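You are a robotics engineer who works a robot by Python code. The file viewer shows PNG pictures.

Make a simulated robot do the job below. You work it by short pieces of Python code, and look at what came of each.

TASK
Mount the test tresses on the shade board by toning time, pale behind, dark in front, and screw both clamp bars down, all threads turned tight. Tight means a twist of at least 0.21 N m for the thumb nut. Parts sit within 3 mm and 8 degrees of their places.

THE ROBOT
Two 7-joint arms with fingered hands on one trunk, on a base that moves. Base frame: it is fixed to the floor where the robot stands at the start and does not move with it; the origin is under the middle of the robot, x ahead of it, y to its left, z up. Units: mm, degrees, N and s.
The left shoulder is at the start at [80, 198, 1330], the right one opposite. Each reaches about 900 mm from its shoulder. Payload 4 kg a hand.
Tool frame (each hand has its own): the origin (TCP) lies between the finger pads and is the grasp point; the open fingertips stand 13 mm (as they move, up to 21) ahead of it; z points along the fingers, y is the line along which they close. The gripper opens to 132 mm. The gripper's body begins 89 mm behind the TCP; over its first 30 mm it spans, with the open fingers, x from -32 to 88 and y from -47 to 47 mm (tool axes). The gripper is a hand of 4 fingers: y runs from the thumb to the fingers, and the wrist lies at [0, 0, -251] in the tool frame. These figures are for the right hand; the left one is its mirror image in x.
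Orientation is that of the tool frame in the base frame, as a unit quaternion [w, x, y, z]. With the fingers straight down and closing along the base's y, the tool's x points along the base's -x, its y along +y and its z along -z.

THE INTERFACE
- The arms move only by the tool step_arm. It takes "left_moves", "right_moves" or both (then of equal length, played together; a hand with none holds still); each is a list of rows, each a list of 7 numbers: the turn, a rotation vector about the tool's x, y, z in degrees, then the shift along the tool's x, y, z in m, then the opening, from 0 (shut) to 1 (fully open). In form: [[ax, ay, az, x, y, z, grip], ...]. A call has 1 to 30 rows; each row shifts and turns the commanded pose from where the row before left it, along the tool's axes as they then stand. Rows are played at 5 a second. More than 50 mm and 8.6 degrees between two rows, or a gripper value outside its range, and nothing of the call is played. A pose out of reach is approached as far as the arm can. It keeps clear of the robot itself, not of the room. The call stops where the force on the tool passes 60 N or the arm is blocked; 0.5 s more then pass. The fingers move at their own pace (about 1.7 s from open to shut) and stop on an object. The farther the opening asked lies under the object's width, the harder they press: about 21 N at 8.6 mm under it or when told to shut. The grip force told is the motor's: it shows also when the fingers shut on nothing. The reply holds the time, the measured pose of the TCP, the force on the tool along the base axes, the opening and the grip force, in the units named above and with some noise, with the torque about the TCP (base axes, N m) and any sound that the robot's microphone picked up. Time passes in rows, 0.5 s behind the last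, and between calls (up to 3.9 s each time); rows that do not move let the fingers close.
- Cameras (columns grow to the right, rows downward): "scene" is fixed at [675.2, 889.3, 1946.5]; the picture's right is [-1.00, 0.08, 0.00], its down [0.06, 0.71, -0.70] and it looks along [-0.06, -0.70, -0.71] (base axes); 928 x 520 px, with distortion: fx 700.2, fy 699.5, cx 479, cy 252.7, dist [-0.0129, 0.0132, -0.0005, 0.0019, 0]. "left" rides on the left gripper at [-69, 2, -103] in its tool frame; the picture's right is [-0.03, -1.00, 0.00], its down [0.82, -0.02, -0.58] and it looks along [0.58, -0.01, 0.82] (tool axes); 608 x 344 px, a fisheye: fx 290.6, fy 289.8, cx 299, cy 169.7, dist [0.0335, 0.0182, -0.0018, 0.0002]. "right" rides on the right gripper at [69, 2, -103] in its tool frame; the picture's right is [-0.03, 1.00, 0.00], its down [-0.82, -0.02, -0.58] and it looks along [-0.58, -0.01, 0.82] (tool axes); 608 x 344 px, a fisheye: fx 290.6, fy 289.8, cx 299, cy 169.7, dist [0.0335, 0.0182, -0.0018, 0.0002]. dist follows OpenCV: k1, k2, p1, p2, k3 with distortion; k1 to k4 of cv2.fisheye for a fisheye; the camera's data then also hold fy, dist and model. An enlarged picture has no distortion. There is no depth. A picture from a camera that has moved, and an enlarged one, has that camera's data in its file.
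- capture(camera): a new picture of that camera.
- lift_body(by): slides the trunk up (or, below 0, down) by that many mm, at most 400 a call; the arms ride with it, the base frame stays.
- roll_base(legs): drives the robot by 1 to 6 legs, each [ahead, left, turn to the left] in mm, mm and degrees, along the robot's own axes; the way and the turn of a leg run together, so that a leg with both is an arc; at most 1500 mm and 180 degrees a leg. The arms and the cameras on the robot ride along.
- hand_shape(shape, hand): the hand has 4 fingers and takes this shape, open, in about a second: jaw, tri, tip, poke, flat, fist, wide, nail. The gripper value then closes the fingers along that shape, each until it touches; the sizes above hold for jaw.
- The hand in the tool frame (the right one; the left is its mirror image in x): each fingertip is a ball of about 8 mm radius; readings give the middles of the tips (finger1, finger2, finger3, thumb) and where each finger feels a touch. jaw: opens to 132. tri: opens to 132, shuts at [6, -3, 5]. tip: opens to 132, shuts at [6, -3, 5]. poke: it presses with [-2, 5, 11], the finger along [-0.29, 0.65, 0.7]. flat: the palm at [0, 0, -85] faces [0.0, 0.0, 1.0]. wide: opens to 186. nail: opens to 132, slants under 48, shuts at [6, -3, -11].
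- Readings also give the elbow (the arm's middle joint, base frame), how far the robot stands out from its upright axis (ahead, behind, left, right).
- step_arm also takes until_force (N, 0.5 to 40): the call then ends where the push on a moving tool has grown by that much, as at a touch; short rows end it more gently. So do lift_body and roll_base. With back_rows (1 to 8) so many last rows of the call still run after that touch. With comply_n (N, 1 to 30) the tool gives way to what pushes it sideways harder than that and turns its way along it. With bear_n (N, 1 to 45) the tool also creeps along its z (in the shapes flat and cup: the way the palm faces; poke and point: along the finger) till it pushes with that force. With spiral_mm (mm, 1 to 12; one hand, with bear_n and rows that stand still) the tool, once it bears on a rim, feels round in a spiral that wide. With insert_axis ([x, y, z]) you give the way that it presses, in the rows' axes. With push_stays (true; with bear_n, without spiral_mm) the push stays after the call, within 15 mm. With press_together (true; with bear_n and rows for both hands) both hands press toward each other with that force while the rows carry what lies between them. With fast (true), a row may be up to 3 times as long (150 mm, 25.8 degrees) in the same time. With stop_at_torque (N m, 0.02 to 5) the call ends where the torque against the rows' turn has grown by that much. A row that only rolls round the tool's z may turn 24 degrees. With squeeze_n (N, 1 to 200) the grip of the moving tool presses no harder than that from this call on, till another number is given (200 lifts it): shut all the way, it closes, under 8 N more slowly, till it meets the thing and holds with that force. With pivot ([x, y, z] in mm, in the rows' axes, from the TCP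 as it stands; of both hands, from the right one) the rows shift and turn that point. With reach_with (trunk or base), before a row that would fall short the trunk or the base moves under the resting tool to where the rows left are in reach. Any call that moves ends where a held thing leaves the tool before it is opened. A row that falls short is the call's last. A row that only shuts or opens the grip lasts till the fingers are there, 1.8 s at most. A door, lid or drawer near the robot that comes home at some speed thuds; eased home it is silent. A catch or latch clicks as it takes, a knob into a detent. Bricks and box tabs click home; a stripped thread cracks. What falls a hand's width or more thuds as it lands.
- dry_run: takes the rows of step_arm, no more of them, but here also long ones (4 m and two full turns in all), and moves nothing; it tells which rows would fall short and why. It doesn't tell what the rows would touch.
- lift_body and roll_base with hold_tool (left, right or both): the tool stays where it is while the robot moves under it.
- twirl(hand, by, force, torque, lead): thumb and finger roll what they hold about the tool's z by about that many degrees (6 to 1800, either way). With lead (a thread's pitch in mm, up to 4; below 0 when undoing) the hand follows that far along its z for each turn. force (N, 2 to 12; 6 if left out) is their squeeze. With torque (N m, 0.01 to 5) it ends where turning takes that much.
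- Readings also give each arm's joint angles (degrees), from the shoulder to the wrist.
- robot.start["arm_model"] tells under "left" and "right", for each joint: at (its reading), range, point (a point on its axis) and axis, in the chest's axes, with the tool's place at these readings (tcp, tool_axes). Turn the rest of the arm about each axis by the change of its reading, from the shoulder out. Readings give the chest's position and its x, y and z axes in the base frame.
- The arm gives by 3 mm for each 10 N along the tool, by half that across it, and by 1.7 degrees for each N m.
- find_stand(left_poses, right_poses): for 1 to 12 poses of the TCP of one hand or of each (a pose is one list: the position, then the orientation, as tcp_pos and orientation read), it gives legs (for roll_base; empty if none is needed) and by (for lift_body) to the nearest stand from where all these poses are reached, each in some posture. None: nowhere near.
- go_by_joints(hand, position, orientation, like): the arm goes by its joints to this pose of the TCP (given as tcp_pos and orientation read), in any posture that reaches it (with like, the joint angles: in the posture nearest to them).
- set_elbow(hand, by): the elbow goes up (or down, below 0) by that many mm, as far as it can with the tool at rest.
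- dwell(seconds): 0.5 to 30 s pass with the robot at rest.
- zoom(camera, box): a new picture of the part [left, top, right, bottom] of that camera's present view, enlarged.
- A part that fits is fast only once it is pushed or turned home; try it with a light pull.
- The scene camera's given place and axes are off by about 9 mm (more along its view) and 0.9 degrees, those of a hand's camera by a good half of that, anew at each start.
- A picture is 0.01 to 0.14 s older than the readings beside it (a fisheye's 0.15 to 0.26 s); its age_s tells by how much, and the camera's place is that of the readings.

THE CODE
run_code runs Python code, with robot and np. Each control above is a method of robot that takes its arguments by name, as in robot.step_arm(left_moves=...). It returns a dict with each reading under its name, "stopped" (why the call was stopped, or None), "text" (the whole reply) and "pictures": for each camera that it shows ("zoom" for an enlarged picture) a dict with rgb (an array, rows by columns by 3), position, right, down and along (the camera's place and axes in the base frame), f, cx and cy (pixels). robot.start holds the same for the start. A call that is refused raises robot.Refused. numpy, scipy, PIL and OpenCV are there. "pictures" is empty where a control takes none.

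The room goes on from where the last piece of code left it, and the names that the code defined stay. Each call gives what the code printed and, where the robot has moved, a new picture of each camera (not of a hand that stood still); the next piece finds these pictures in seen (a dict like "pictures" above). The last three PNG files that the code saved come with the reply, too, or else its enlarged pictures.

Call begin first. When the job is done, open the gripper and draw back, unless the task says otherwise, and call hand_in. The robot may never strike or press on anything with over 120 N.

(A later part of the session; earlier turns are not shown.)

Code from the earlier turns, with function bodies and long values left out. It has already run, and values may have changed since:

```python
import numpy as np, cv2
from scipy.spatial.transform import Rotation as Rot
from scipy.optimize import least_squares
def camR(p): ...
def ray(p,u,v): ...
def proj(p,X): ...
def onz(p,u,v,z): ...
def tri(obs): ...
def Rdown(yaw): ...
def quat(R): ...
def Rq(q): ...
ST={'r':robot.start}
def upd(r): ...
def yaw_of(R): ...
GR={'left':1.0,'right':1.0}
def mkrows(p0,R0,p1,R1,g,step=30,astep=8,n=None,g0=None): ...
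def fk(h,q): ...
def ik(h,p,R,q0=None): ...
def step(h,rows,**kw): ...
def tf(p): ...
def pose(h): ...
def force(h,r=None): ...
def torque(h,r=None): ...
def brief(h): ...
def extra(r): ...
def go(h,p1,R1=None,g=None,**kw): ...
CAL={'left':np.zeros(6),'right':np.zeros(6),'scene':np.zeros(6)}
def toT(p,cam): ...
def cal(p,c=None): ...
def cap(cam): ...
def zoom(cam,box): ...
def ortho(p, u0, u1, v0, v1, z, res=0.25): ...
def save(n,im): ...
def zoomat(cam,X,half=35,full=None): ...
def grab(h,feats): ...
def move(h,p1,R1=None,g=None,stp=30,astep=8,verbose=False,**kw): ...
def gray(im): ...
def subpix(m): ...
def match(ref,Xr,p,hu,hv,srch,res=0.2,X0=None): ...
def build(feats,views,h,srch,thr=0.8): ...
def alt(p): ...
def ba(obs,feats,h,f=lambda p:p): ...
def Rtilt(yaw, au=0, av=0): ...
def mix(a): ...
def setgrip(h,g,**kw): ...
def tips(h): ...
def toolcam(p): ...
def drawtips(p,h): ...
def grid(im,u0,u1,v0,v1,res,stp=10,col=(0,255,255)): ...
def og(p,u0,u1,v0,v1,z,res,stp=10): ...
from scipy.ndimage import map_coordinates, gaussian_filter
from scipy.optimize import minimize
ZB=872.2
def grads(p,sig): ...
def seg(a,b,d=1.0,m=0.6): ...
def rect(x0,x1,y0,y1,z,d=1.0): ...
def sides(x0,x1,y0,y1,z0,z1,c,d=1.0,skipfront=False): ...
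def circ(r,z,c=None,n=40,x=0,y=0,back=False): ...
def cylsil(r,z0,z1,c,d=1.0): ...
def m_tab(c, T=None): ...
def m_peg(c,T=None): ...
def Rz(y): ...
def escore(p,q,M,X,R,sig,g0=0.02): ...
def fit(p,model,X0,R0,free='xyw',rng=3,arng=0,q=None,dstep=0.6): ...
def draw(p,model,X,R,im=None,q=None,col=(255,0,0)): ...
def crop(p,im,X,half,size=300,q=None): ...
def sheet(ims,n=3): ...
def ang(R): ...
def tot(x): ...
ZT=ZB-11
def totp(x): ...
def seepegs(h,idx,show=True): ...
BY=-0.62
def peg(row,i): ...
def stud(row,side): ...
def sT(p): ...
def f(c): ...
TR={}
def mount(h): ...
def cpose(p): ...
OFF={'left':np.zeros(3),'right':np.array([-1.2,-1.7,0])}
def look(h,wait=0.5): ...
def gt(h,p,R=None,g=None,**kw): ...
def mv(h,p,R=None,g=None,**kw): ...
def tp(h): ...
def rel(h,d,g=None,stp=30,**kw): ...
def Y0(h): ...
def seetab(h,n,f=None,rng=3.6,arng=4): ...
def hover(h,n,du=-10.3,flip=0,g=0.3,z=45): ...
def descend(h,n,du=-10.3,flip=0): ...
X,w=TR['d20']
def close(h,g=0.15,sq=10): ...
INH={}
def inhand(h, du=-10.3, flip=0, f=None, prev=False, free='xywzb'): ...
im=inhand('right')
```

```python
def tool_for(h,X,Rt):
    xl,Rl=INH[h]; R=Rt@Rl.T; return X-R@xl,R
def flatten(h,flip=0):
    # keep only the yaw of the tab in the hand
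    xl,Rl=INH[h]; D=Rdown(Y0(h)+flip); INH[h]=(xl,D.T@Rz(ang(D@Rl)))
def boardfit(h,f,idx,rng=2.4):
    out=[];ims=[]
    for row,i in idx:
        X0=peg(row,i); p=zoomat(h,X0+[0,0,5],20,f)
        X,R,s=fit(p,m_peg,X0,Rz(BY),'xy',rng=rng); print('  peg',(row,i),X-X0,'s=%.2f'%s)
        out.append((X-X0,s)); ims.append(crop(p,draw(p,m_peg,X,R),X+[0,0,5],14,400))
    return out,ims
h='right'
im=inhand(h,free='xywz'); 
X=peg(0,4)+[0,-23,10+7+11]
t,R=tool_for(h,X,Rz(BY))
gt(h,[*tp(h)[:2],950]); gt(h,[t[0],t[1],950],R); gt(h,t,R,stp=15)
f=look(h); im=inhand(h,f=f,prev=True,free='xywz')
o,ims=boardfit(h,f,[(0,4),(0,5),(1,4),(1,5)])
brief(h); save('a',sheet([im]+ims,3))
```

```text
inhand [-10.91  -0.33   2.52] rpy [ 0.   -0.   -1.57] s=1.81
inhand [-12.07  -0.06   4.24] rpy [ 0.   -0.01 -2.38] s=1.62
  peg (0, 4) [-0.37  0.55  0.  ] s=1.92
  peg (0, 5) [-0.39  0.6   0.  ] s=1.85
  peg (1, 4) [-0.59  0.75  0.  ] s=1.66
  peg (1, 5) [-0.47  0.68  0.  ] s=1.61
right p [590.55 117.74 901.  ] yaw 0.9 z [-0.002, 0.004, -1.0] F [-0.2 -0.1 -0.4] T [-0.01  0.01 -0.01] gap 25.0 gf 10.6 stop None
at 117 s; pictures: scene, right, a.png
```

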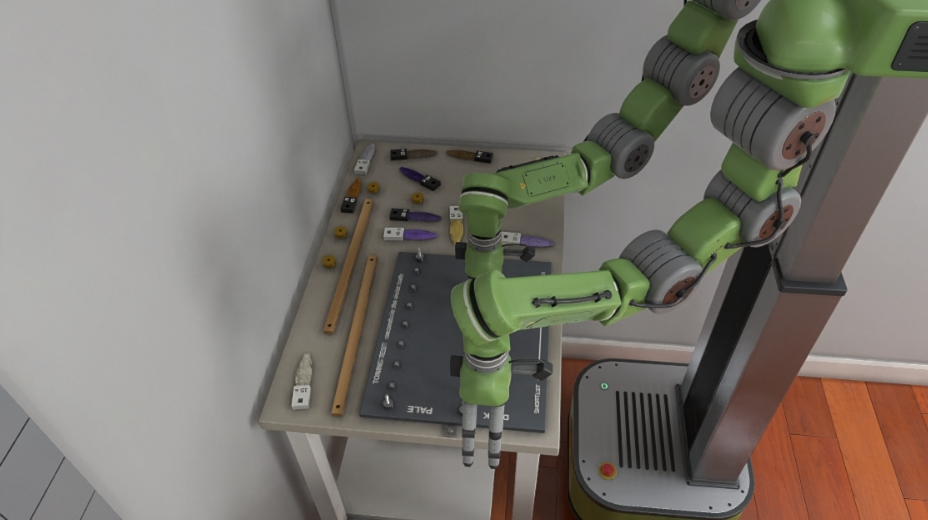

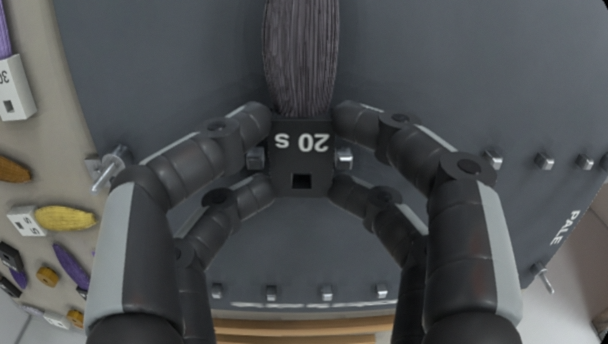

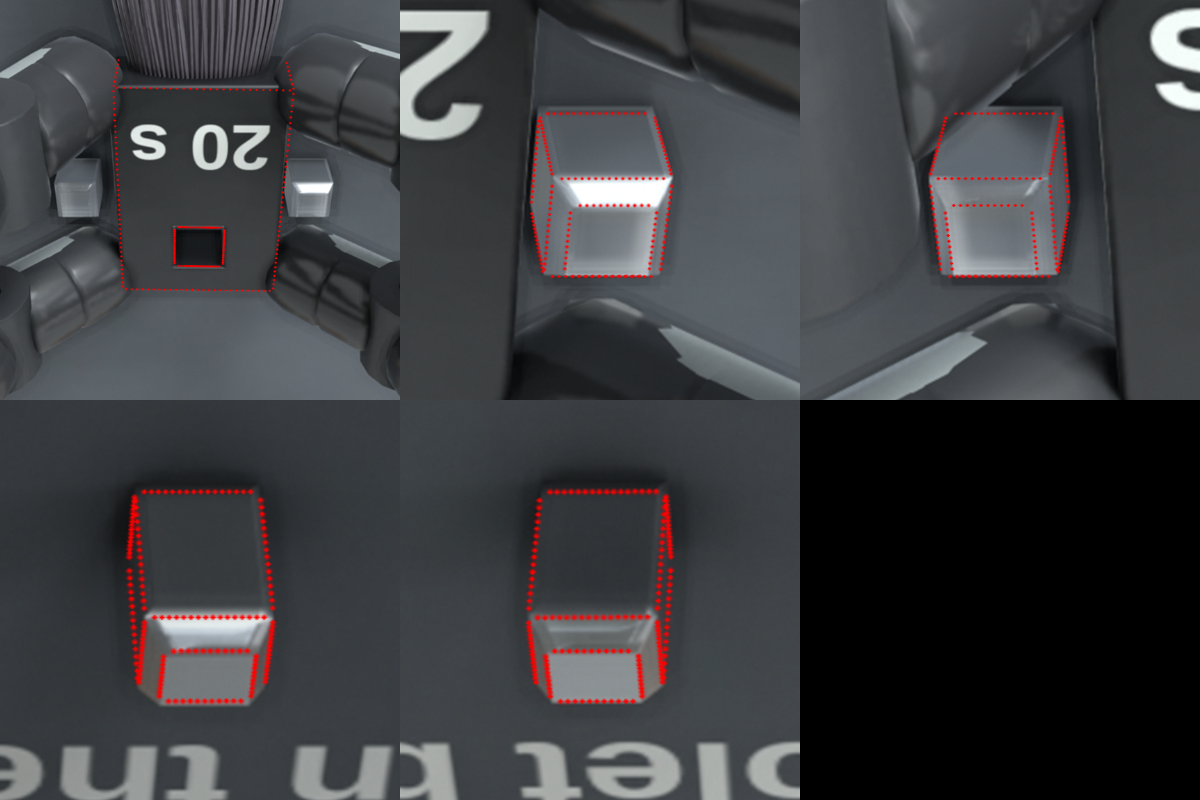

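```python
REF={}; LASTZ={}
gx_,gy_=np.meshgrid(np.arange(-29,8.5,0.25),np.arange(-12.4,12.5,0.25),indexing='ij')
FACE=np.c_[gx_.ravel(),gy_.ravel(),np.zeros(gx_.size)]
inh_=(np.abs(FACE[:,0])<3.6)&(np.abs(FACE[:,1])<3.6); FACE=FACE[~inh_]
def sample(p,X,R,sig=1.0,q=None):
    key=('s',sig)
    if key not in p: p[key]=gaussian_filter(gray(p['rgb']),sig)
    uv=proj(q or cal(p),FACE@R.T+X); v=map_coordinates(p[key],[uv[:,1],uv[:,0]],order=1); v-=v.mean(); return v/np.linalg.norm(v)
def facefit(n,p,X0,R0,free='xywzb',rng=2.4):
    q=cal(p); rp,rX,rR=REF[n]; vd=X0-q['position']; vd/=vd[2]
    d=dict(x=0,y=0,w=0,z=0,a=0,b=0)
    def mk(x):
        e=dict(d); e.update(zip(free,x)); R=Rz(e['w'])@R0@Rot.from_rotvec(np.radians([e['a'],e['b'],0])).as_matrix()
        piv=np.array([-15,0,0.]); return X0+R0@piv-R@piv+[e['x'],e['y'],0]+vd*e['z'],R
    T=sample(rp,rX,rR,4.0)
    best=max((T@sample(p,X0+[dx,dy,0],R0,4.0,q),dx,dy) for dx in np.arange(-rng,rng+.01,0.8) for dy in np.arange(-rng,rng+.01,0.8))
    d['x'],d['y']=best[1:]; x=np.array([d[k] for k in free],float)
    for sg in (4.0,1.2):
        T=sample(rp,rX,rR,sg)
        o=least_squares(lambda x:sample(p,*mk(x),sg,q)-T,x,diff_step=None,x_scale=1.0,method='lm',jac='2-point') if 0 else least_squares(lambda x:sample(p,*mk(x-10),sg,q)-T,x+10,diff_step=0.003)
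        x=o.x-10
    X,R=mk(x); return X,R,float(T@sample(p,X,R,1.2,q))
def seetab(h,n,f=None,rng=3.6,arng=4,ref=True):
    f=f or look(h); X,w=TR[n]
    p=zoomat(h,X-Rz(w)[:,0]*10,34,f)
    X,R,s=fit(p,m_tab,X,Rz(w),rng=rng,arng=arng); TR[n]=(X,ang(R))
    if ref: REF[n]=(p,X,R)
    print(n,X,'%.1f s=%.2f'%(ang(R),s),'off',OFF[h])
    return crop(p,draw(p,m_tab,X,R),X-R[:,0]*10,34,400)
def inhand(h,n,du=-10.3,flip=0,f=None,prev=False,free='xywzb'):
    f=f or look(h); t,R=cpose(f)
    if prev: xl,Rl=INH[h]
    else:
        Rl=Rdown(Y0(h)+flip).T; xl=Rl@np.array([-du,0,-2.8])
    X0=t+R@xl; R0=R@Rl
    p=zoomat(h,X0-R0[:,0]*10,34,f); LASTZ[h]=p
    X,Rr,s=facefit(n,p,X0,R0,free)
    INH[h]=(R.T@(X-t),R.T@Rr)
    print('inhand',INH[h][0],'rpy',Rot.from_matrix(Rdown(Y0(h)+flip)@INH[h][1]).as_euler('xyz',degrees=True),'ncc=%.3f'%s)
    return crop(p,draw(p,m_tab,X,Rr),X-Rr[:,0]*10,34,400)
import os,glob
print(sorted(os.listdir('.'))[-40:])
```

```text
['.link', '.mark', '.new', '.shown', 'a.png', 'b.png', 'c.png', 'now.json', 'pics', 'printed.txt']
at 117 s; pictures: none, as the robot has not moved
```

```python
INH[h]=(np.array([-10.95,-0.15,2.6]),Rdown(0).T@Rz(-1.7))
d=np.mean([x[0] for x in o[:2]],0)
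def holepos(h):
    t,R=pose(h); return t+OFF[h]+R@INH[h][0],R@INH[h][1]
t,R=tool_for(h,peg(0,4)+d+[0,0,10+3+11],Rz(BY)); print(t-tp(h))
gt(h,t+[0,0,4],R,stp=12); gt(h,t,R)
f=look(h); o2,ims=boardfit(h,f,[(1,4),(1,5),(1,3)])
X,Rr=holepos(h); print('hole - peg',X-peg(0,4)-np.mean([x[0] for x in o2],0),ang(Rr))
z=zoomat(h,X-[10,0,0],55,f); save('a',z['rgb'])
```

```text
[ 2.45 22.28 -2.53]
  peg (1, 4) [-1.96  0.68  0.  ] s=1.79
  peg (1, 5) [-1.95  1.02  0.  ] s=1.64
  peg (1, 3) [-2.38  0.4   0.  ] s=1.58
hole - peg [ 2.67 -0.44 23.76] -0.8182084939283161
at 119 s; pictures: scene, right, a.png
```

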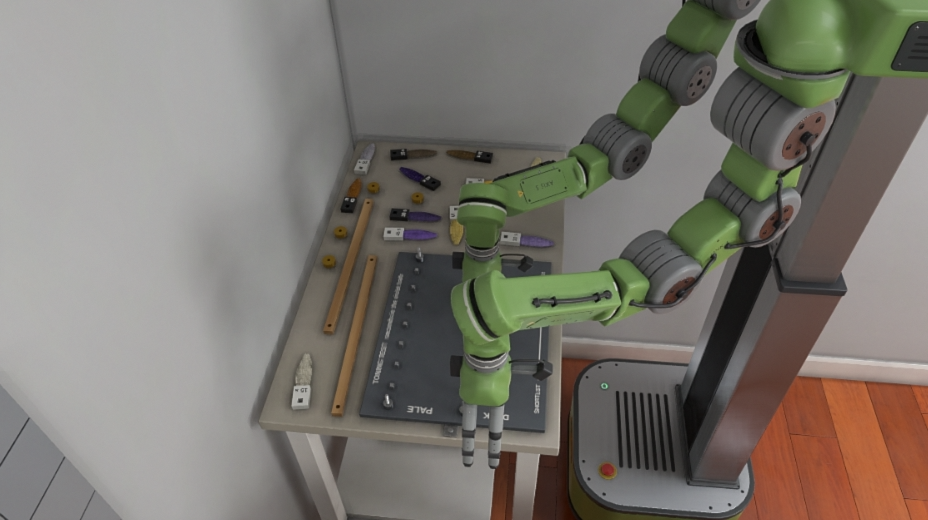

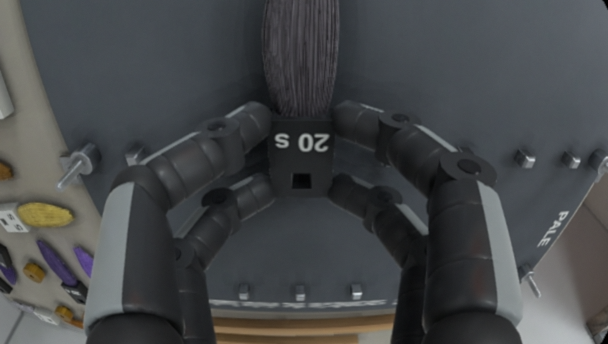

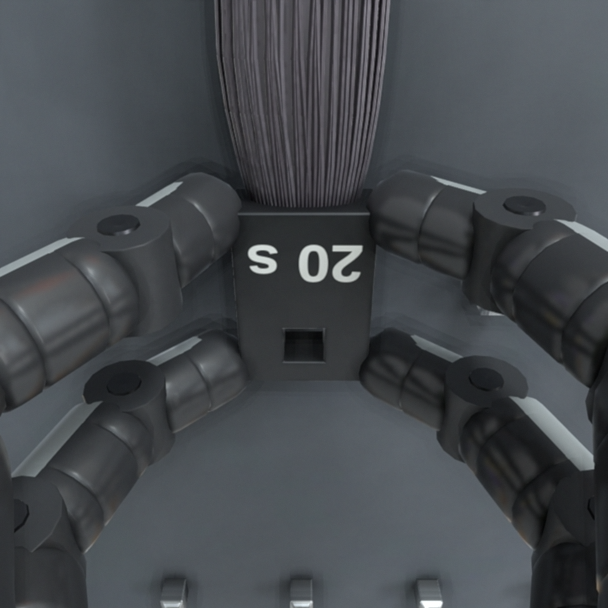

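```python
def tipcaps(h):
    # rough finger capsules in the tool frame, for occlusion tests
    out=[]
    for t in tips(h):
        s=np.sign(t[1]); y=abs(t[1]); x=18*np.sign(t[0])
        k=np.clip((y-24.5)/50,-0.4,1)
        k1=np.array([x,s*(y+16.5-14*k),-10.5-4*k]); k2=np.array([x,s*(50+16*k),-43-4*k]); b=np.array([x,s*30,-92])
        out+= [(np.array([x,t[1],5]),k1),(k1,k2),(k2,b)]
    return out
def occluded(h,f,X,marg=13,held=True):
    t,R=cpose(f); c=mount(h); x=R.T@(X-t); S_=c+np.linspace(0.05,1,80)[:,None]*(x-c)
    for a,b in tipcaps(h):
        u=np.clip((S_-a)@(b-a)/((b-a)@(b-a)),0,1)
        if np.linalg.norm(S_-a-u[:,None]*(b-a),axis=1).min()<marg: return True
    if held:
        L_=(S_-INH[h][0])@INH[h][1]
        if ((L_[:,0]<13)&(L_[:,0]>-105)&(np.abs(L_[:,1])<17)&(L_[:,2]<1)&(L_[:,2]>-12)).any(): return True
    return False
PLACED={}
def localize(h,f,held=True,maxn=7,rng=2.4,verbose=True):
    q=cal(f); t,_=cpose(f); cand=[]
    for row in (0,1):
        for i in range(7):
            X0=peg(row,i); top=X0+[0,0,10]; uv=proj(q,top)[0]
            if not(25<uv[0]<583 and 15<uv[1]<325): continue
            if np.linalg.norm(top-q['position'])>290: continue
            if occluded(h,f,top,held=held): continue
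            cand.append((np.linalg.norm(top-t),row,i))
    cand.sort(); ob=[]; ims=[]
    for _,row,i in cand[:maxn]:
        X0=peg(row,i)
        if (row,i) in PLACED:
            n=PLACED[(row,i)]; Xs,Rs=SEAT[n]; cen=Xs-Rs[:,0]*17
            if any(occluded(h,f,cen+Rs@e,11,held) for e in ([4,9,0],[4,-9,0],[-5,9,0],[-5,-9,0])): continue
            p=zoomat(h,Xs-Rs[:,0]*10,30,f)
            if p is None: continue
            X,R,s=facefit(n,p,Xs,Rs,'xy')
            if s>0.8: ob.append(((row,i),cen,cen+X-Xs,s,0.25))
            ims.append(crop(p,draw(p,m_tab,X,R),X-R[:,0]*10,26,200))
        else:
            p=zoomat(h,X0+[0,0,5],20,f)
            if p is None: continue
            X,R,s=fit(p,m_peg,X0,Rz(BY),'xy',rng=rng)
            if s>1.25: ob.append(((row,i),X0+[0,0,8],X+[0,0,8],s,0.15))
            ims.append(crop(p,draw(p,m_peg,X,R),X+[0,0,5],12,200))
    c=q['position']
    def res(x):
        D=Rot.from_rotvec(np.radians(x[3:])).as_matrix(); out=[]
        for _,Xt,Xm,s,sg in ob:
            d=D@(Xm-c); d/=np.linalg.norm(d); e=Xt-(c+x[:3]); out.append((e-d*(e@d))/sg)
        return np.r_[np.array(out).ravel(),x[:3]/0.9,x[3:]/0.15]
    o=least_squares(res,np.zeros(6),loss='soft_l1'); x=o.x
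    D=Rot.from_rotvec(np.radians(x[3:])).as_matrix()
    t2=c+x[:3]+D@(t-c); OFF[h]=t2-f['tool'][0]
    if verbose: print('  loc',[(k,round(float(s),2)) for k,_,_,s,_ in ob],'corr',t2-t,'rot',x[3:],'res',np.abs(o.fun[:-6]).max().round(1) if ob else None)
    return len(ob),ims
SEAT={}
n_,ims=localize(h,f); X,Rr=holepos(h); print('hole - peg',X-peg(0,4),ang(Rr)); save('a',sheet(ims,4))
```

```text
loc [((0, 1), 1.46), ((1, 4), 1.79), ((1, 3), 1.57), ((1, 5), 1.64), ((0, 0), 1.38)] corr [ 0.7  -0.43  0.44] rot [-0.01 -0.12 -0.11] res 0.6
hole - peg [ 1.28 -0.16 24.21] -0.8182084939283161
at 119 s; pictures: a.png
```

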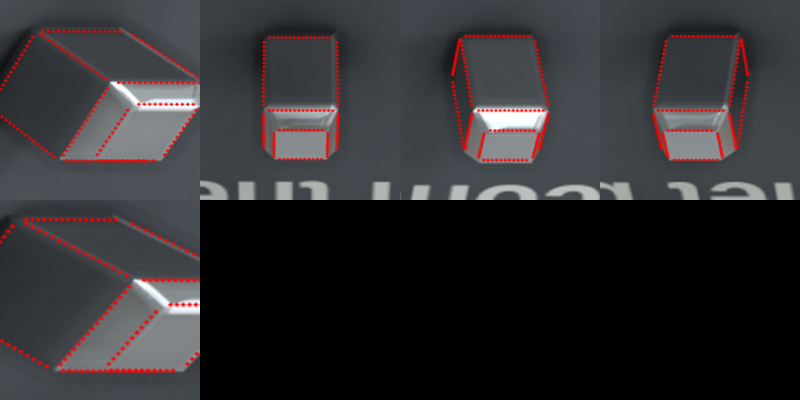

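```python
e=X-peg(0,4)
rel(h,[-e[0],-e[1],0])
f=look(h); localize(h,f); X,Rr=holepos(h); print('hole - peg',X-peg(0,4),ang(Rr))
e=X-peg(0,4)
if np.hypot(*e[:2])<0.8:
    r=rel(h,[0,0,-(e[2]-11-3)],stp=1.0,until_force=3,verbose=True)
    X,Rr=holepos(h); print('lift',X[2]-ZB-11)
    f=look(h); localize(h,f); X,Rr=holepos(h); print('hole - peg',X-peg(0,4),ang(Rr)); brief(h)
    z=zoomat(h,X-[10,0,0],40,f); save('a',z['rgb'])
```

```text
loc [((0, 1), 1.44), ((1, 4), 1.77), ((1, 3), 1.58), ((1, 5), 1.63), ((0, 0), 1.37)] corr [ 1.42  0.25 -0.21] rot [-0.03 -0.11  0.02] res 0.7
hole - peg [-0.41  0.8  24.19] -0.8180329147842531
at 120 s; pictures: scene, 247_zoom.png, 248_zoom.png, 249_zoom.png
```

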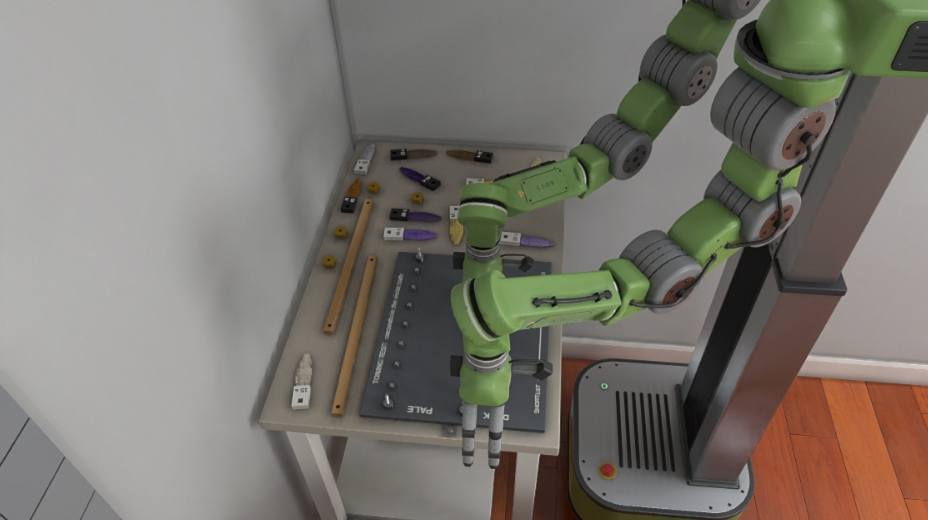

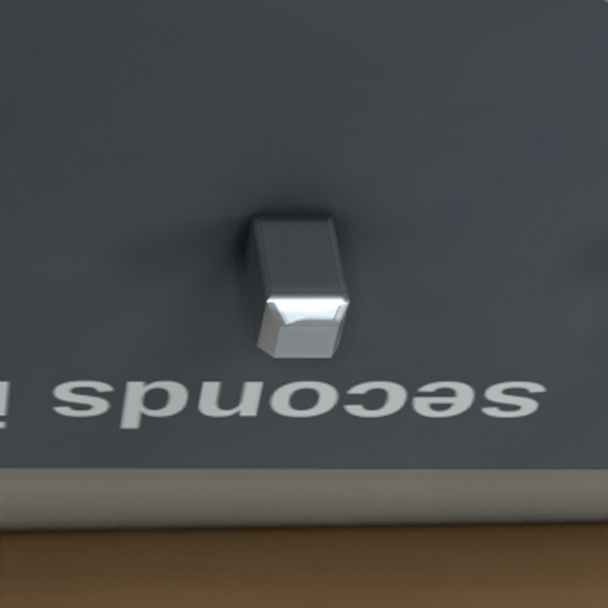

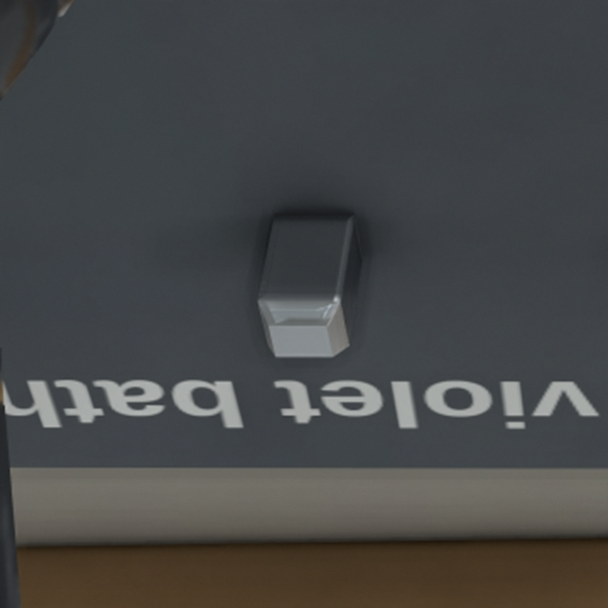

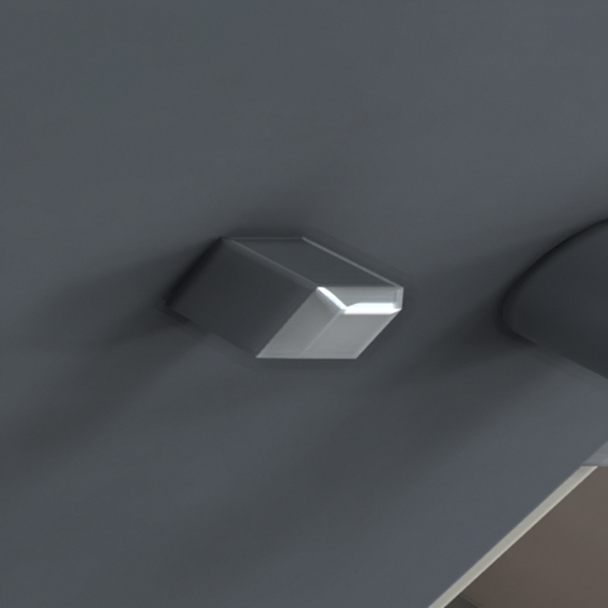

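```python
e=X-peg(0,4)
rel(h,[-e[0]*0.7,-e[1]*0.7,-1.5])
r=rel(h,[0,0,-(e[2]-1.5-11-3)],stp=1.0,until_force=3,verbose=True)
X,Rr=holepos(h); print('lift',X[2]-ZB-11)
f=look(h); localize(h,f); X,Rr=holepos(h); print('hole - peg',X-peg(0,4),ang(Rr)); brief(h)
z=zoomat(h,X-[10,0,0],40,f); save('a',z['rgb'])
```

```text
right p [592.29 140.93 887.5 ] yaw 1.0 z [0.004, 0.002, -1.0] F [ 0.1 -0.1  0.1] T [-0.01 -0.01 -0.02] gap 25.0 gf 10.3 stop None
   > right_touch: [[18.2, 14.0, 4.1], [-17.5, 13.1, 4.6], [-19.0, -14.2, 4.7], [18.0, -14.5, 4.5]]
lift 0.6893790699920146
  loc [((0, 1), 1.27), ((1, 4), 1.67), ((1, 5), 1.6), ((1, 3), 1.54)] corr [ 0.01 -0.22 -0.82] rot [ 0.01 -0.05  0.02] res 1.6
hole - peg [-0.32 -0.61 13.38] -0.8180329147842531
right p [592.39 140.95 887.5 ] yaw 0.9 z [0.004, 0.002, -1.0] F [ 1.   0.6 -0.1] T [-0.01 -0.01  0.03] gap 25.0 gf 10.0 stop None
at 123 s; pictures: scene, right, a.png
```

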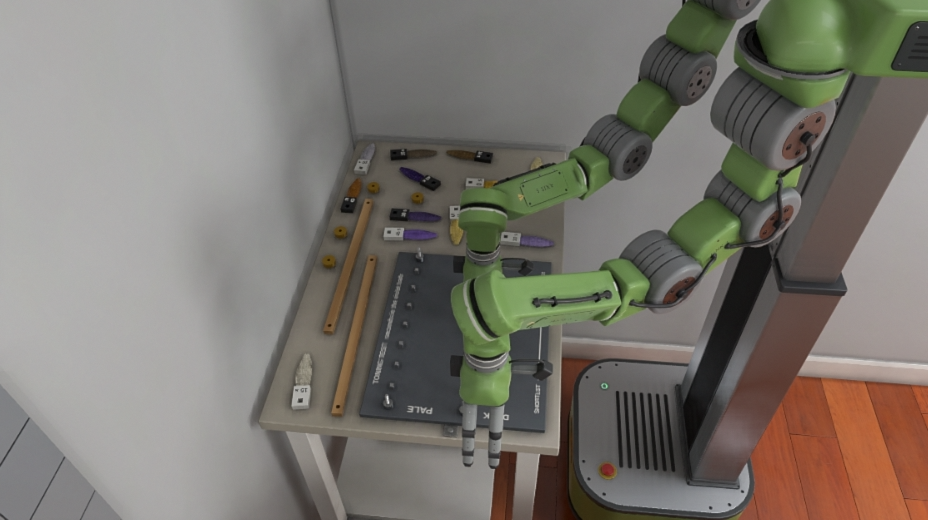

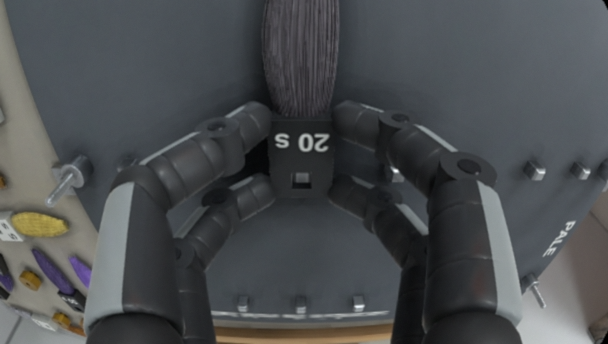

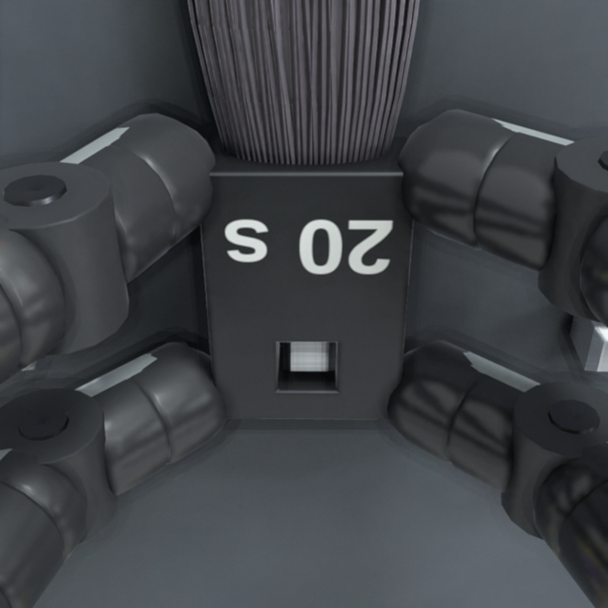

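```python
def seat(h,n,row,i):
    TR[n]=(peg(row,i)+[0,0,11],BY)
    f=look(h); k,_=localize(h,f,held=False); corr=OFF[h]-(cpose(f)[0]-f['tool'][0])
    X0=TR[n][0]-corr
    p=zoomat(h,X0-[10,0,0],34,f)
    if n in REF: 
        X,R,s=facefit(n,p,X0,Rz(BY),'xywzb'); print('  free fit',X+corr-TR[n][0],Rot.from_matrix(R).as_euler('xyz',degrees=True),'%.3f'%s)
        X,R,s=facefit(n,p,X0,Rz(BY),'xyw')
    else:
        X,R,s=fit(p,m_tab,X0,Rz(BY),rng=1.2,arng=2); REF[n]=(p,X,R)
    print('seat',n,X+corr-TR[n][0],'%.1f %.3f'%(ang(R),s)); SEAT[n]=(X+corr,R); PLACED[(row,i)]=n
    return crop(p,draw(p,m_tab,X,R),X-R[:,0]*10,34,400)
r=rel(h,[0,0,-4],stp=1.0,until_force=2.5,verbose=True)
setgrip(h,0.26); rel(h,[0,0,12],stp=6); rel(h,[0,0,25],g=0.3)
save('a',seat(h,'d20',0,4))
```

```text
right p [592.5  139.24 885.8 ] yaw 0.9 z [0.004, 0.002, -1.0] F [0.3 0.1 0.1] T [-0.    0.01 -0.04] gap 25.0 gf 9.8 stop stopped in row 4 (right hand): the force on the tool changed by as much as was asked; the commanded pose now lies on the row's line, as far along as the tool got
   > right_touch: [[18.3, 13.3, 4.2], [-17.9, 13.9, 4.2], [-19.3, -15.0, 4.7], [17.9, -13.7, 5.2]]
   > stopped in row 4 (right hand): the force on the tool changed by as much as was asked; the commanded pose now lies on the row's line, as far along as the tool got
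  loc [((0, 4), 1.6), ((0, 1), 1.46), ((1, 4), 1.85), ((1, 5), 1.7), ((1, 3), 1.69), ((0, 0), 1.43)] corr [0.99 0.03 0.04] rot [-0.09 -0.2  -0.04] res 0.6
seat d20 [-0.01 -0.56  0.  ] -0.3 1.651
at 128 s; pictures: scene, right, a.png
```

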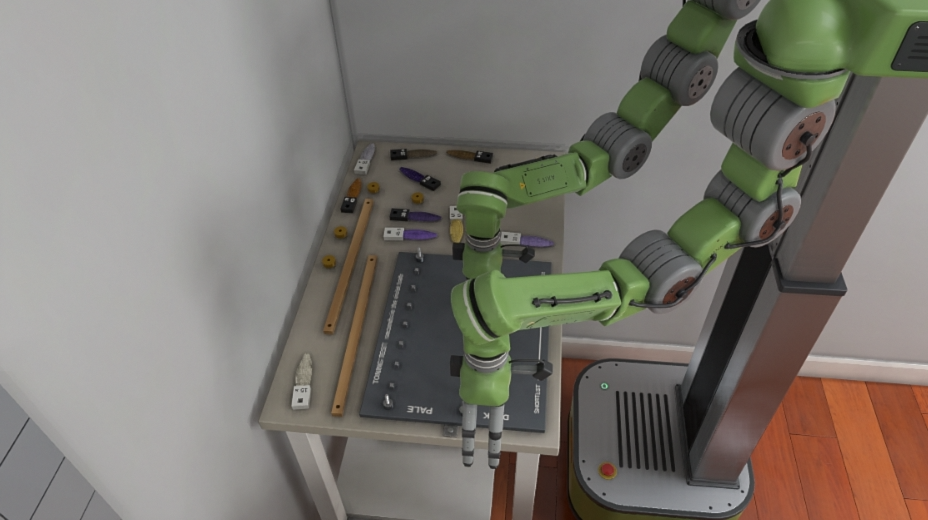

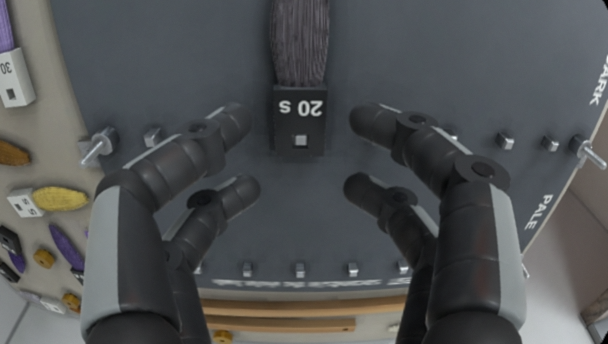

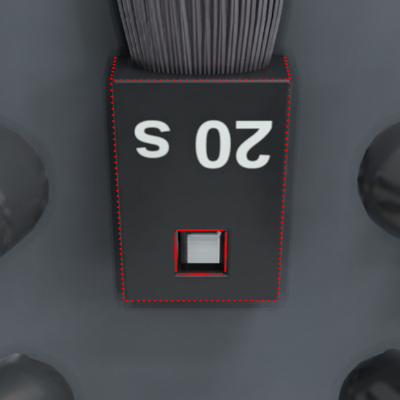

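```python
ZSAFE=950
def up(h,z=ZSAFE):
    p=tp(h)
    if p[2]<z-3: gt(h,[p[0],p[1],z])
def turnto(h,p,yaw,g=None):
    # goes by the direct yaw route, in legs under 150 degrees
    y0=(yaw_of(pose(h)[1])-Y0(h)+180)%360-180+Y0(h); p0=tp(h); k=max(1,int(np.ceil(abs(yaw-y0)/150)))
    for j in range(1,k+1): gt(h,p0+(np.array(p)-p0)*j/k,Rdown(y0+(yaw-y0)*j/k),g)
def hover(h,n,du=-10.3,flip=0,g=0.3,z=45):
    X,w=TR[n]; c=X+Rz(w)[:,0]*du
    up(h); turnto(h,[c[0],c[1],ZSAFE],w+Y0(h)+flip,g)
    gt(h,[c[0],c[1],ZT+z],Rdown(w+Y0(h)+flip),g)
    return seetab(h,n)
def grip(h,n,du=-10.3,flip=0,sq=10):
    descend(h,n,du,flip)
    if abs(tp(h)[2]-ZT-13.8)>2.5: raise RuntimeError('touch height odd')
    im=seetab(h,n,rng=1.8,arng=0,ref=False); X,w=TR[n]; e=X+Rz(w)[:,0]*du-tp(h); print('centre err',e)
    if np.hypot(*e[:2])>1.2:
        rel(h,[e[0],e[1],1.0]); step(h,mkrows(*pose(h),pose(h)[0]+[0,0,-3],pose(h)[1],GR[h],1),until_force=2.5)
    close(h,sq=sq)
    rel(h,[0,0,16],stp=8); rel(h,[0,0,30])
    return inhand(h,n,du,flip)
a=hover(h,'d45',du=1.5); b=grip(h,'d45',du=1.5,sq=12); save('a',np.hstack([a,b]))
```

```text
d45 [ 740.04 -236.9   872.2 ] 148.8 s=1.80 off [-1.19 -2.86  3.35]
touch [ 738.07 -235.64  877.25] [ 0.2 -0.8 -0.1] True
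d45 [ 741.52 -237.68  872.2 ] 149.0 s=1.65 off [-0.71 -3.19  0.13]
centre err [ 1.89 -1.01 -1.93]
closed 21.1 6.9 [[18.0, 19.2, 6.0], [-17.9, 5.7, 0.7], [-18.0, -6.7, 0.6], [18.2, -19.8, 5.3]]
   > left_mean force: [0.11, 0.11, -0.31]
   > right_mean force: [-0.22, 0.06, 0.25]
   > right_touch: [[17.4, 13.6, 5.6], -, -, [17.7, -13.4, 5.3]]
inhand [ 0.57 -0.35  5.3 ] rpy [-0.    2.93 -0.83] ncc=0.961
at 144 s; pictures: scene, right, a.png
```

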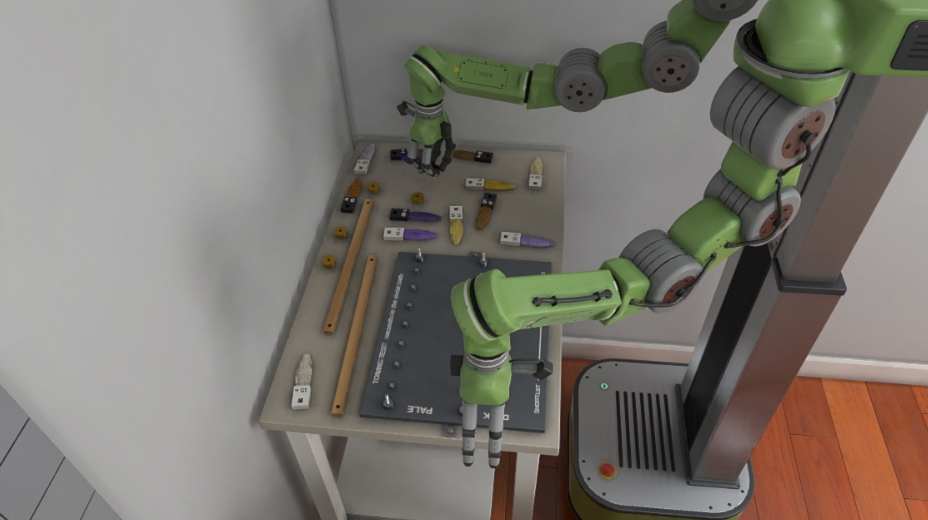

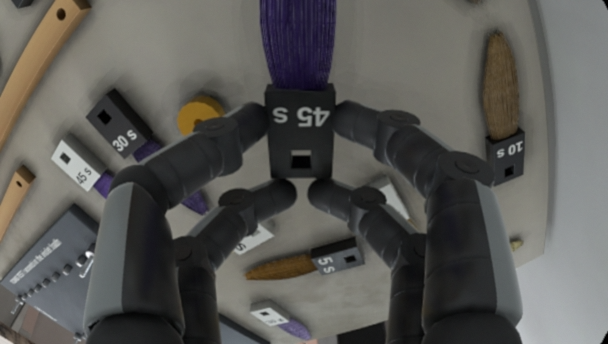

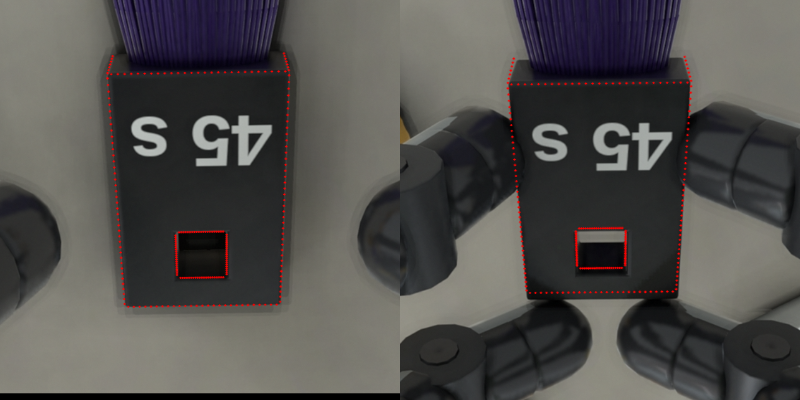

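```python
def jointfit(n,p,X0,R0,free='xywzb'):
    q=cal(p); rp,rX,rR=REF[n]; vd=X0-q['position']; vd/=vd[2]; T=sample(rp,rX,rR,1.2)
    M=m_tab(R0.T@(q['position']-X0)); piv=np.array([-17,0,0.])
    def mk(x):
        e=dict(x=0,y=0,w=0,z=0,a=0,b=0); e.update(zip(free,x)); R=Rz(e['w'])@R0@Rot.from_rotvec(np.radians([e['a'],e['b'],0])).as_matrix()
        return X0+R0@piv-R@piv+[e['x'],e['y'],0]+vd*e['z'],R
    cost=lambda x,sg:-escore(p,q,M,*mk(x),sg)-4*T@sample(p,*mk(x),1.2,q)
    x=np.zeros(len(free))
    if 'b' in free:
        k=free.index('b'); x[k]=min(np.arange(-10,10.1,0.5),key=lambda b:cost(np.eye(len(free))[k]*b,2.5))
    for sg in (2.5,1.3):
        sim=np.vstack([x,x+np.diag([0.15 if k in 'xy' else 0.8 for k in free])])
        x=minimize(cost,x,args=(sg,),method='Nelder-Mead',options=dict(initial_simplex=sim,xatol=0.02,fatol=1e-4)).x
    X,R=mk(x); return X,R,float(T@sample(p,X,R,1.2,q)),escore(p,q,M,X,R,1.3)
def seetab(h,n,f=None,rng=3.6,arng=4,ref=True):
    f=f or look(h); X,w=TR[n]
    p=zoomat(h,X-Rz(w)[:,0]*10,34,f)
    X,R,s=fit(p,m_tab,X,Rz(w),rng=rng,arng=arng)
    X2,R2,s2=fit(p,m_tab,X,R,'xywz',rng=0)
    TR[n]=(np.array([X2[0],X2[1],ZB]),ang(R2)); OFF[h]=OFF[h]+[0,0,ZB-X2[2]]
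    if ref: REF[n]=(p,X2,R2)
    print(n,X,'%.1f s=%.2f'%(ang(R),s),'free z:',X2,'%.2f'%s2,'off',OFF[h])
    return crop(p,draw(p,m_tab,X2,R2),X2-R2[:,0]*10,34,400)
def inhand(h,n,du=-10.3,flip=0,f=None,prev=False,free='xywzb'):
    f=f or look(h); t,R=cpose(f)
    if prev: xl,Rl=INH[h]
    else:
        Rl=Rdown(Y0(h)+flip).T; xl=Rl@np.array([-du,0,-2.8])
    X0=t+R@xl; R0=R@Rl
    p=zoomat(h,X0-R0[:,0]*10,34,f); LASTZ[h]=p
    X,Rr,s=facefit(n,p,X0,R0,'xywz')
    X,Rr,s,es=jointfit(n,p,X,Rr,free)
    INH[h]=(R.T@(X-t),R.T@Rr)
    print('inhand',INH[h][0],'rpy',Rot.from_matrix(Rdown(Y0(h)+flip)@INH[h][1]).as_euler('xyz',degrees=True),'ncc=%.3f es=%.2f'%(s,es))
    return crop(p,draw(p,m_tab,X,Rr),X-Rr[:,0]*10,34,400)
p,X,R=REF['d45']; X2,R2,s=fit(p,m_tab,X,R,'xywz',rng=0); print(X2-X,s); REF['d45']=(p,X2,R2)
a=inhand(h,'d45',1.5)
r=step(h,[[0,0,0,0,0,0,0.08]]*2,squeeze_n=12); brief(h); extra(r); print(tips(h))
b=inhand(h,'d45',1.5); save('a',np.hstack([a,b]))
```

```text
[ 0.03 -0.01  0.02] 1.7989474564898909
inhand [ 0.21 -0.27  4.41] rpy [-0.   -1.94 -0.68] ncc=0.944 es=2.03
right p [ 739.03 -232.61  920.6 ] yaw 148.8 z [0.003, 0.006, -1.0] F [-0.2  0.5 -0.6] T [-0.01  0.04  0.03] gap 19.3 gf 12.0 stop None
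   > left_mean force: [0.17, -0.07, 0.02]
   > right_mean force: [0.2, 0.24, -0.12]
   > right_touch: [[17.8, 14.2, 4.7], -, -, [18.0, -13.8, 5.6]]
[[ 18.5  19.1   4.9]
 [-17.8   5.7   0.9]
 [-18.1  -5.2   1.3]
 [ 18.  -19.1   4.7]]
inhand [0.26 0.17 4.15] rpy [-0.   -1.71 -0.68] ncc=0.929 es=2.03
at 146 s; pictures: scene, a.png
```

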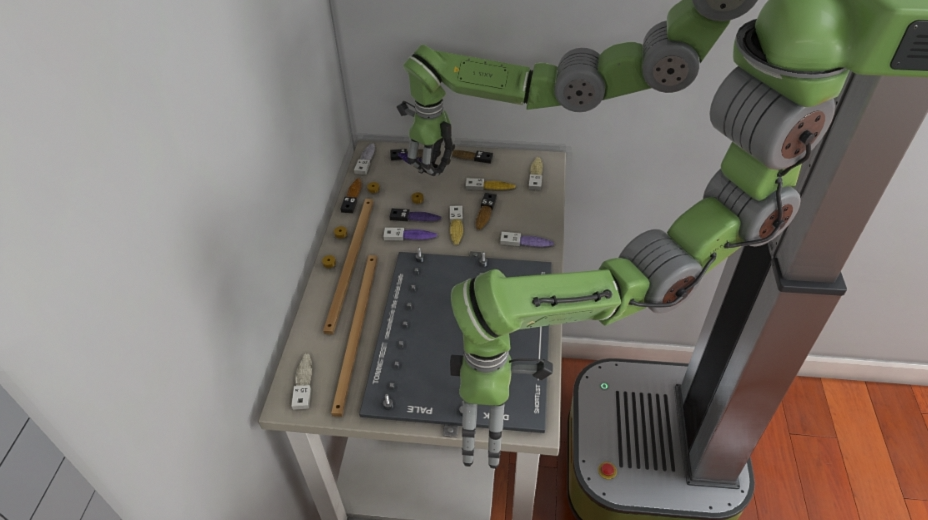

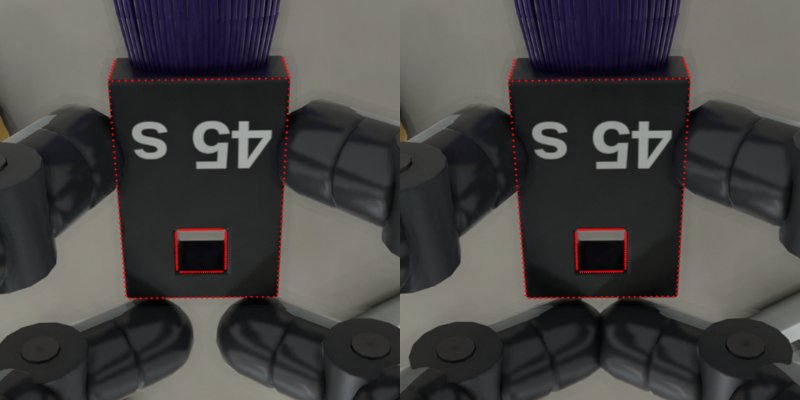

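```python
def close(h,g=0.12,sq=10):
    r=step(h,[[0,0,0,0,0,0,g],[0,0,0,0,0,0,g]],squeeze_n=sq)
    print('closed',r[h+'_finger_gap'],r[h+'_gripper_force'],r.get(h+'_touch')); return r
def level_target(h,X,usepitch=True):
    xl,Rl=INH[h]
    if usepitch: return tool_for(h,X,Rz(BY))
    D=Rdown(Y0(h)); R=Rdown(Y0(h)+BY-ang(D@Rl)); return X-R@xl,R
def over(h,n,row,i,du,flip=0,usepitch=True):
    X=peg(row,i)+[0,0,10+4+11]
    t,R=level_target(h,X,usepitch)
    up(h); turnto(h,[t[0],t[1],ZSAFE],Y0(h)+flip); gt(h,t+[0,0,15],R); gt(h,t,R,stp=8)
    f=look(h); im=inhand(h,n,du,flip,f=f,prev=True)
    return im,f
def align(h,n,row,i,f=None,tol=0.7,usepitch=True):
    for k in range(5):
        f=f or look(h); nb,ims=localize(h,f); f=None
        X,Rr=holepos(h); e=X-Rr[:,2]*11-peg(row,i); print('hole - peg',e,'yaw %.1f'%(ang(Rr)-BY))
        if nb<2: raise RuntimeError('few landmarks')
        if np.hypot(*e[:2])<tol and abs(ang(Rr)-BY)<1.0: return e,ims
        p,R=pose(h); dw=-(ang(Rr)-BY) if abs(ang(Rr)-BY)>0.5 else 0
        move(h,p+np.array([-e[0]*0.8,-e[1]*0.8,0]),Rz(dw)@R)
    return e,ims
def lower(h,e,lift):
    z0=pose(h)[0][2]
    r=rel(h,[0,0,-(e[2]-lift)],stp=1.0,until_force=3)
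    l=e[2]-(z0-pose(h)[0][2]); print('lift now %.1f'%l,'F',force(h).round(1),bool(r['stopped']))
    z=zoomat(h,holepos(h)[0]-[10,0,0],45); return l,cv2.resize(z['rgb'],(400,400))
a,f=over(h,'d45',0,6,1.5)
e,ims=align(h,'d45',0,6,f)
l,b=lower(h,e,2)
save('a',np.hstack([a,b])); save('b',sheet(ims,4))
```

```text
inhand [-0.02 -0.04  3.67] rpy [-0.01 -2.42 -0.41] ncc=0.982 es=1.63
  loc [((0, 4), 0.99), ((1, 6), 1.87), ((0, 3), 1.45), ((1, 5), 1.62), ((0, 2), 1.31)] corr [ 0.14  0.6  -0.12] rot [ 0.1   0.01 -0.04] res 0.4
hole - peg [-0.51 -0.57 13.86] yaw 0.2
  loc [((1, 6), 1.79), ((0, 3), 1.39), ((1, 5), 1.66)] corr [ 1.31  0.08 -0.67] rot [-0.06 -0.04  0.05] res 0.3
hole - peg [-0.17  0.08 14.61] yaw 0.2
lift now 1.8 F [ 0.1 -0.7 -0.1] False
at 157 s; pictures: scene, right, a.png, b.png
```

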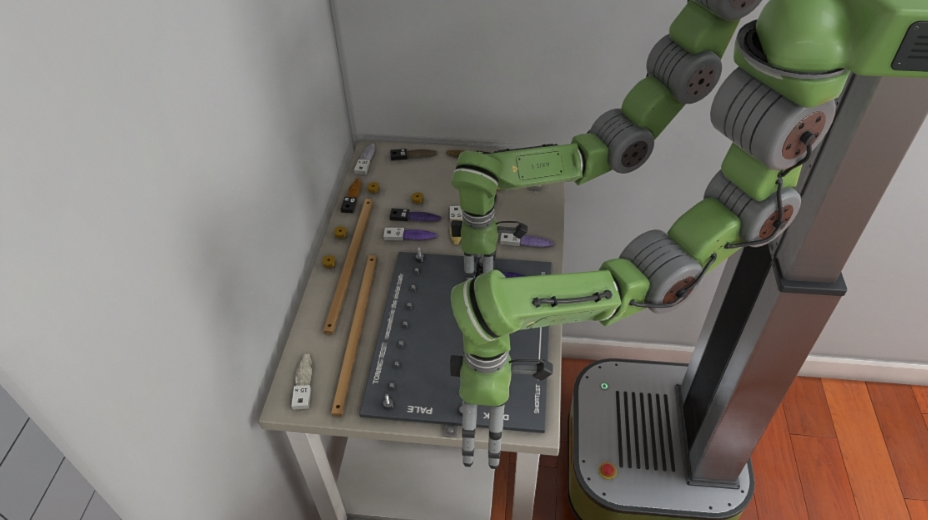

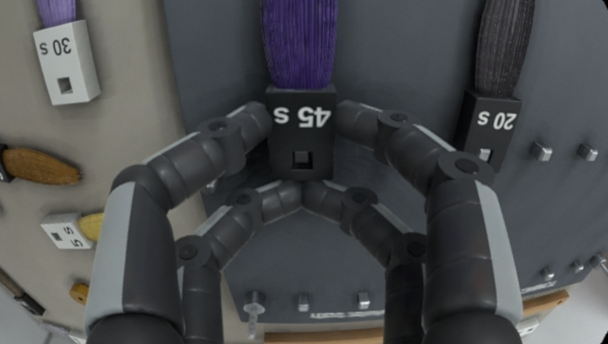

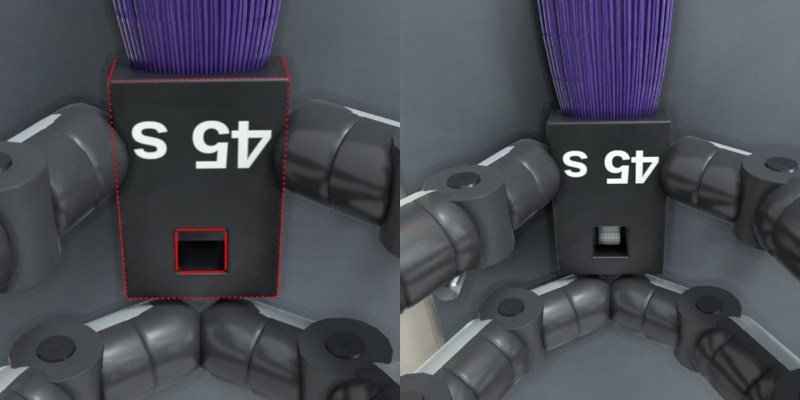

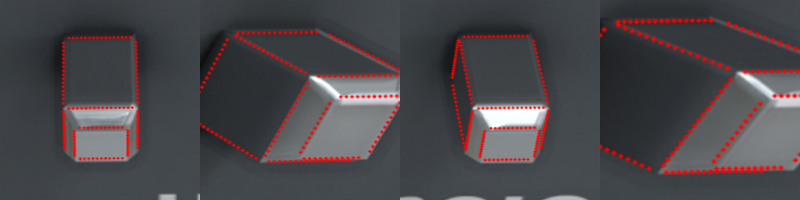

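```python
def release(h,n,row,i,down=True,g=0.25):
    if down: r=rel(h,[0,0,-3.5],stp=1.0,until_force=2.5)
    r=setgrip(h,g); print('opened',r[h+'_finger_gap'],force(h).round(1),r.get(h+'_touch'))
    rel(h,[0,0,12],stp=6); rel(h,[0,0,28])
    p,R=pose(h); move(h,p,Rdown(yaw_of(R)),g=0.36)
    return seat(h,n,row,i)
a=release(h,'d45',0,6)
save('a',a)
```

```text
right p [603.48  48.94 886.  ] yaw -0.0 z [-0.03, 0.003, -1.0] F [1.1 0.  0.5] T [ 0.01  0.01 -0.01] gap 20.0 gf 12.4 stop stopped in row 4 (right hand): the force on the tool changed by as much as was asked; the commanded pose now lies on the row's line, as far along as the tool got
   > right_touch: [[18.5, 14.3, 5.2], -, -, [18.3, -14.0, 4.0]]
   > stopped in row 4 (right hand): the force on the tool changed by as much as was asked; the commanded pose now lies on the row's line, as far along as the tool got
opened 34.3 [-0.7  0.9  2.8] [None, [-22.9, 23.3, 14.7], [-23.3, -25.0, 14.1], None]
  loc [((0, 6), 1.58), ((1, 6), 1.92), ((0, 3), 1.48), ((1, 5), 1.76), ((0, 2), 1.34)] corr [0.55 0.36 0.14] rot [ 0.02 -0.33 -0.23] res 6.4
  free fit [-1.15 -0.42 -0.59] [ 0.    0.67 -0.61] 0.994
seat d45 [-1.27 -0.42  0.  ] -0.6 0.993
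at 163 s; pictures: scene, right, a.png
```

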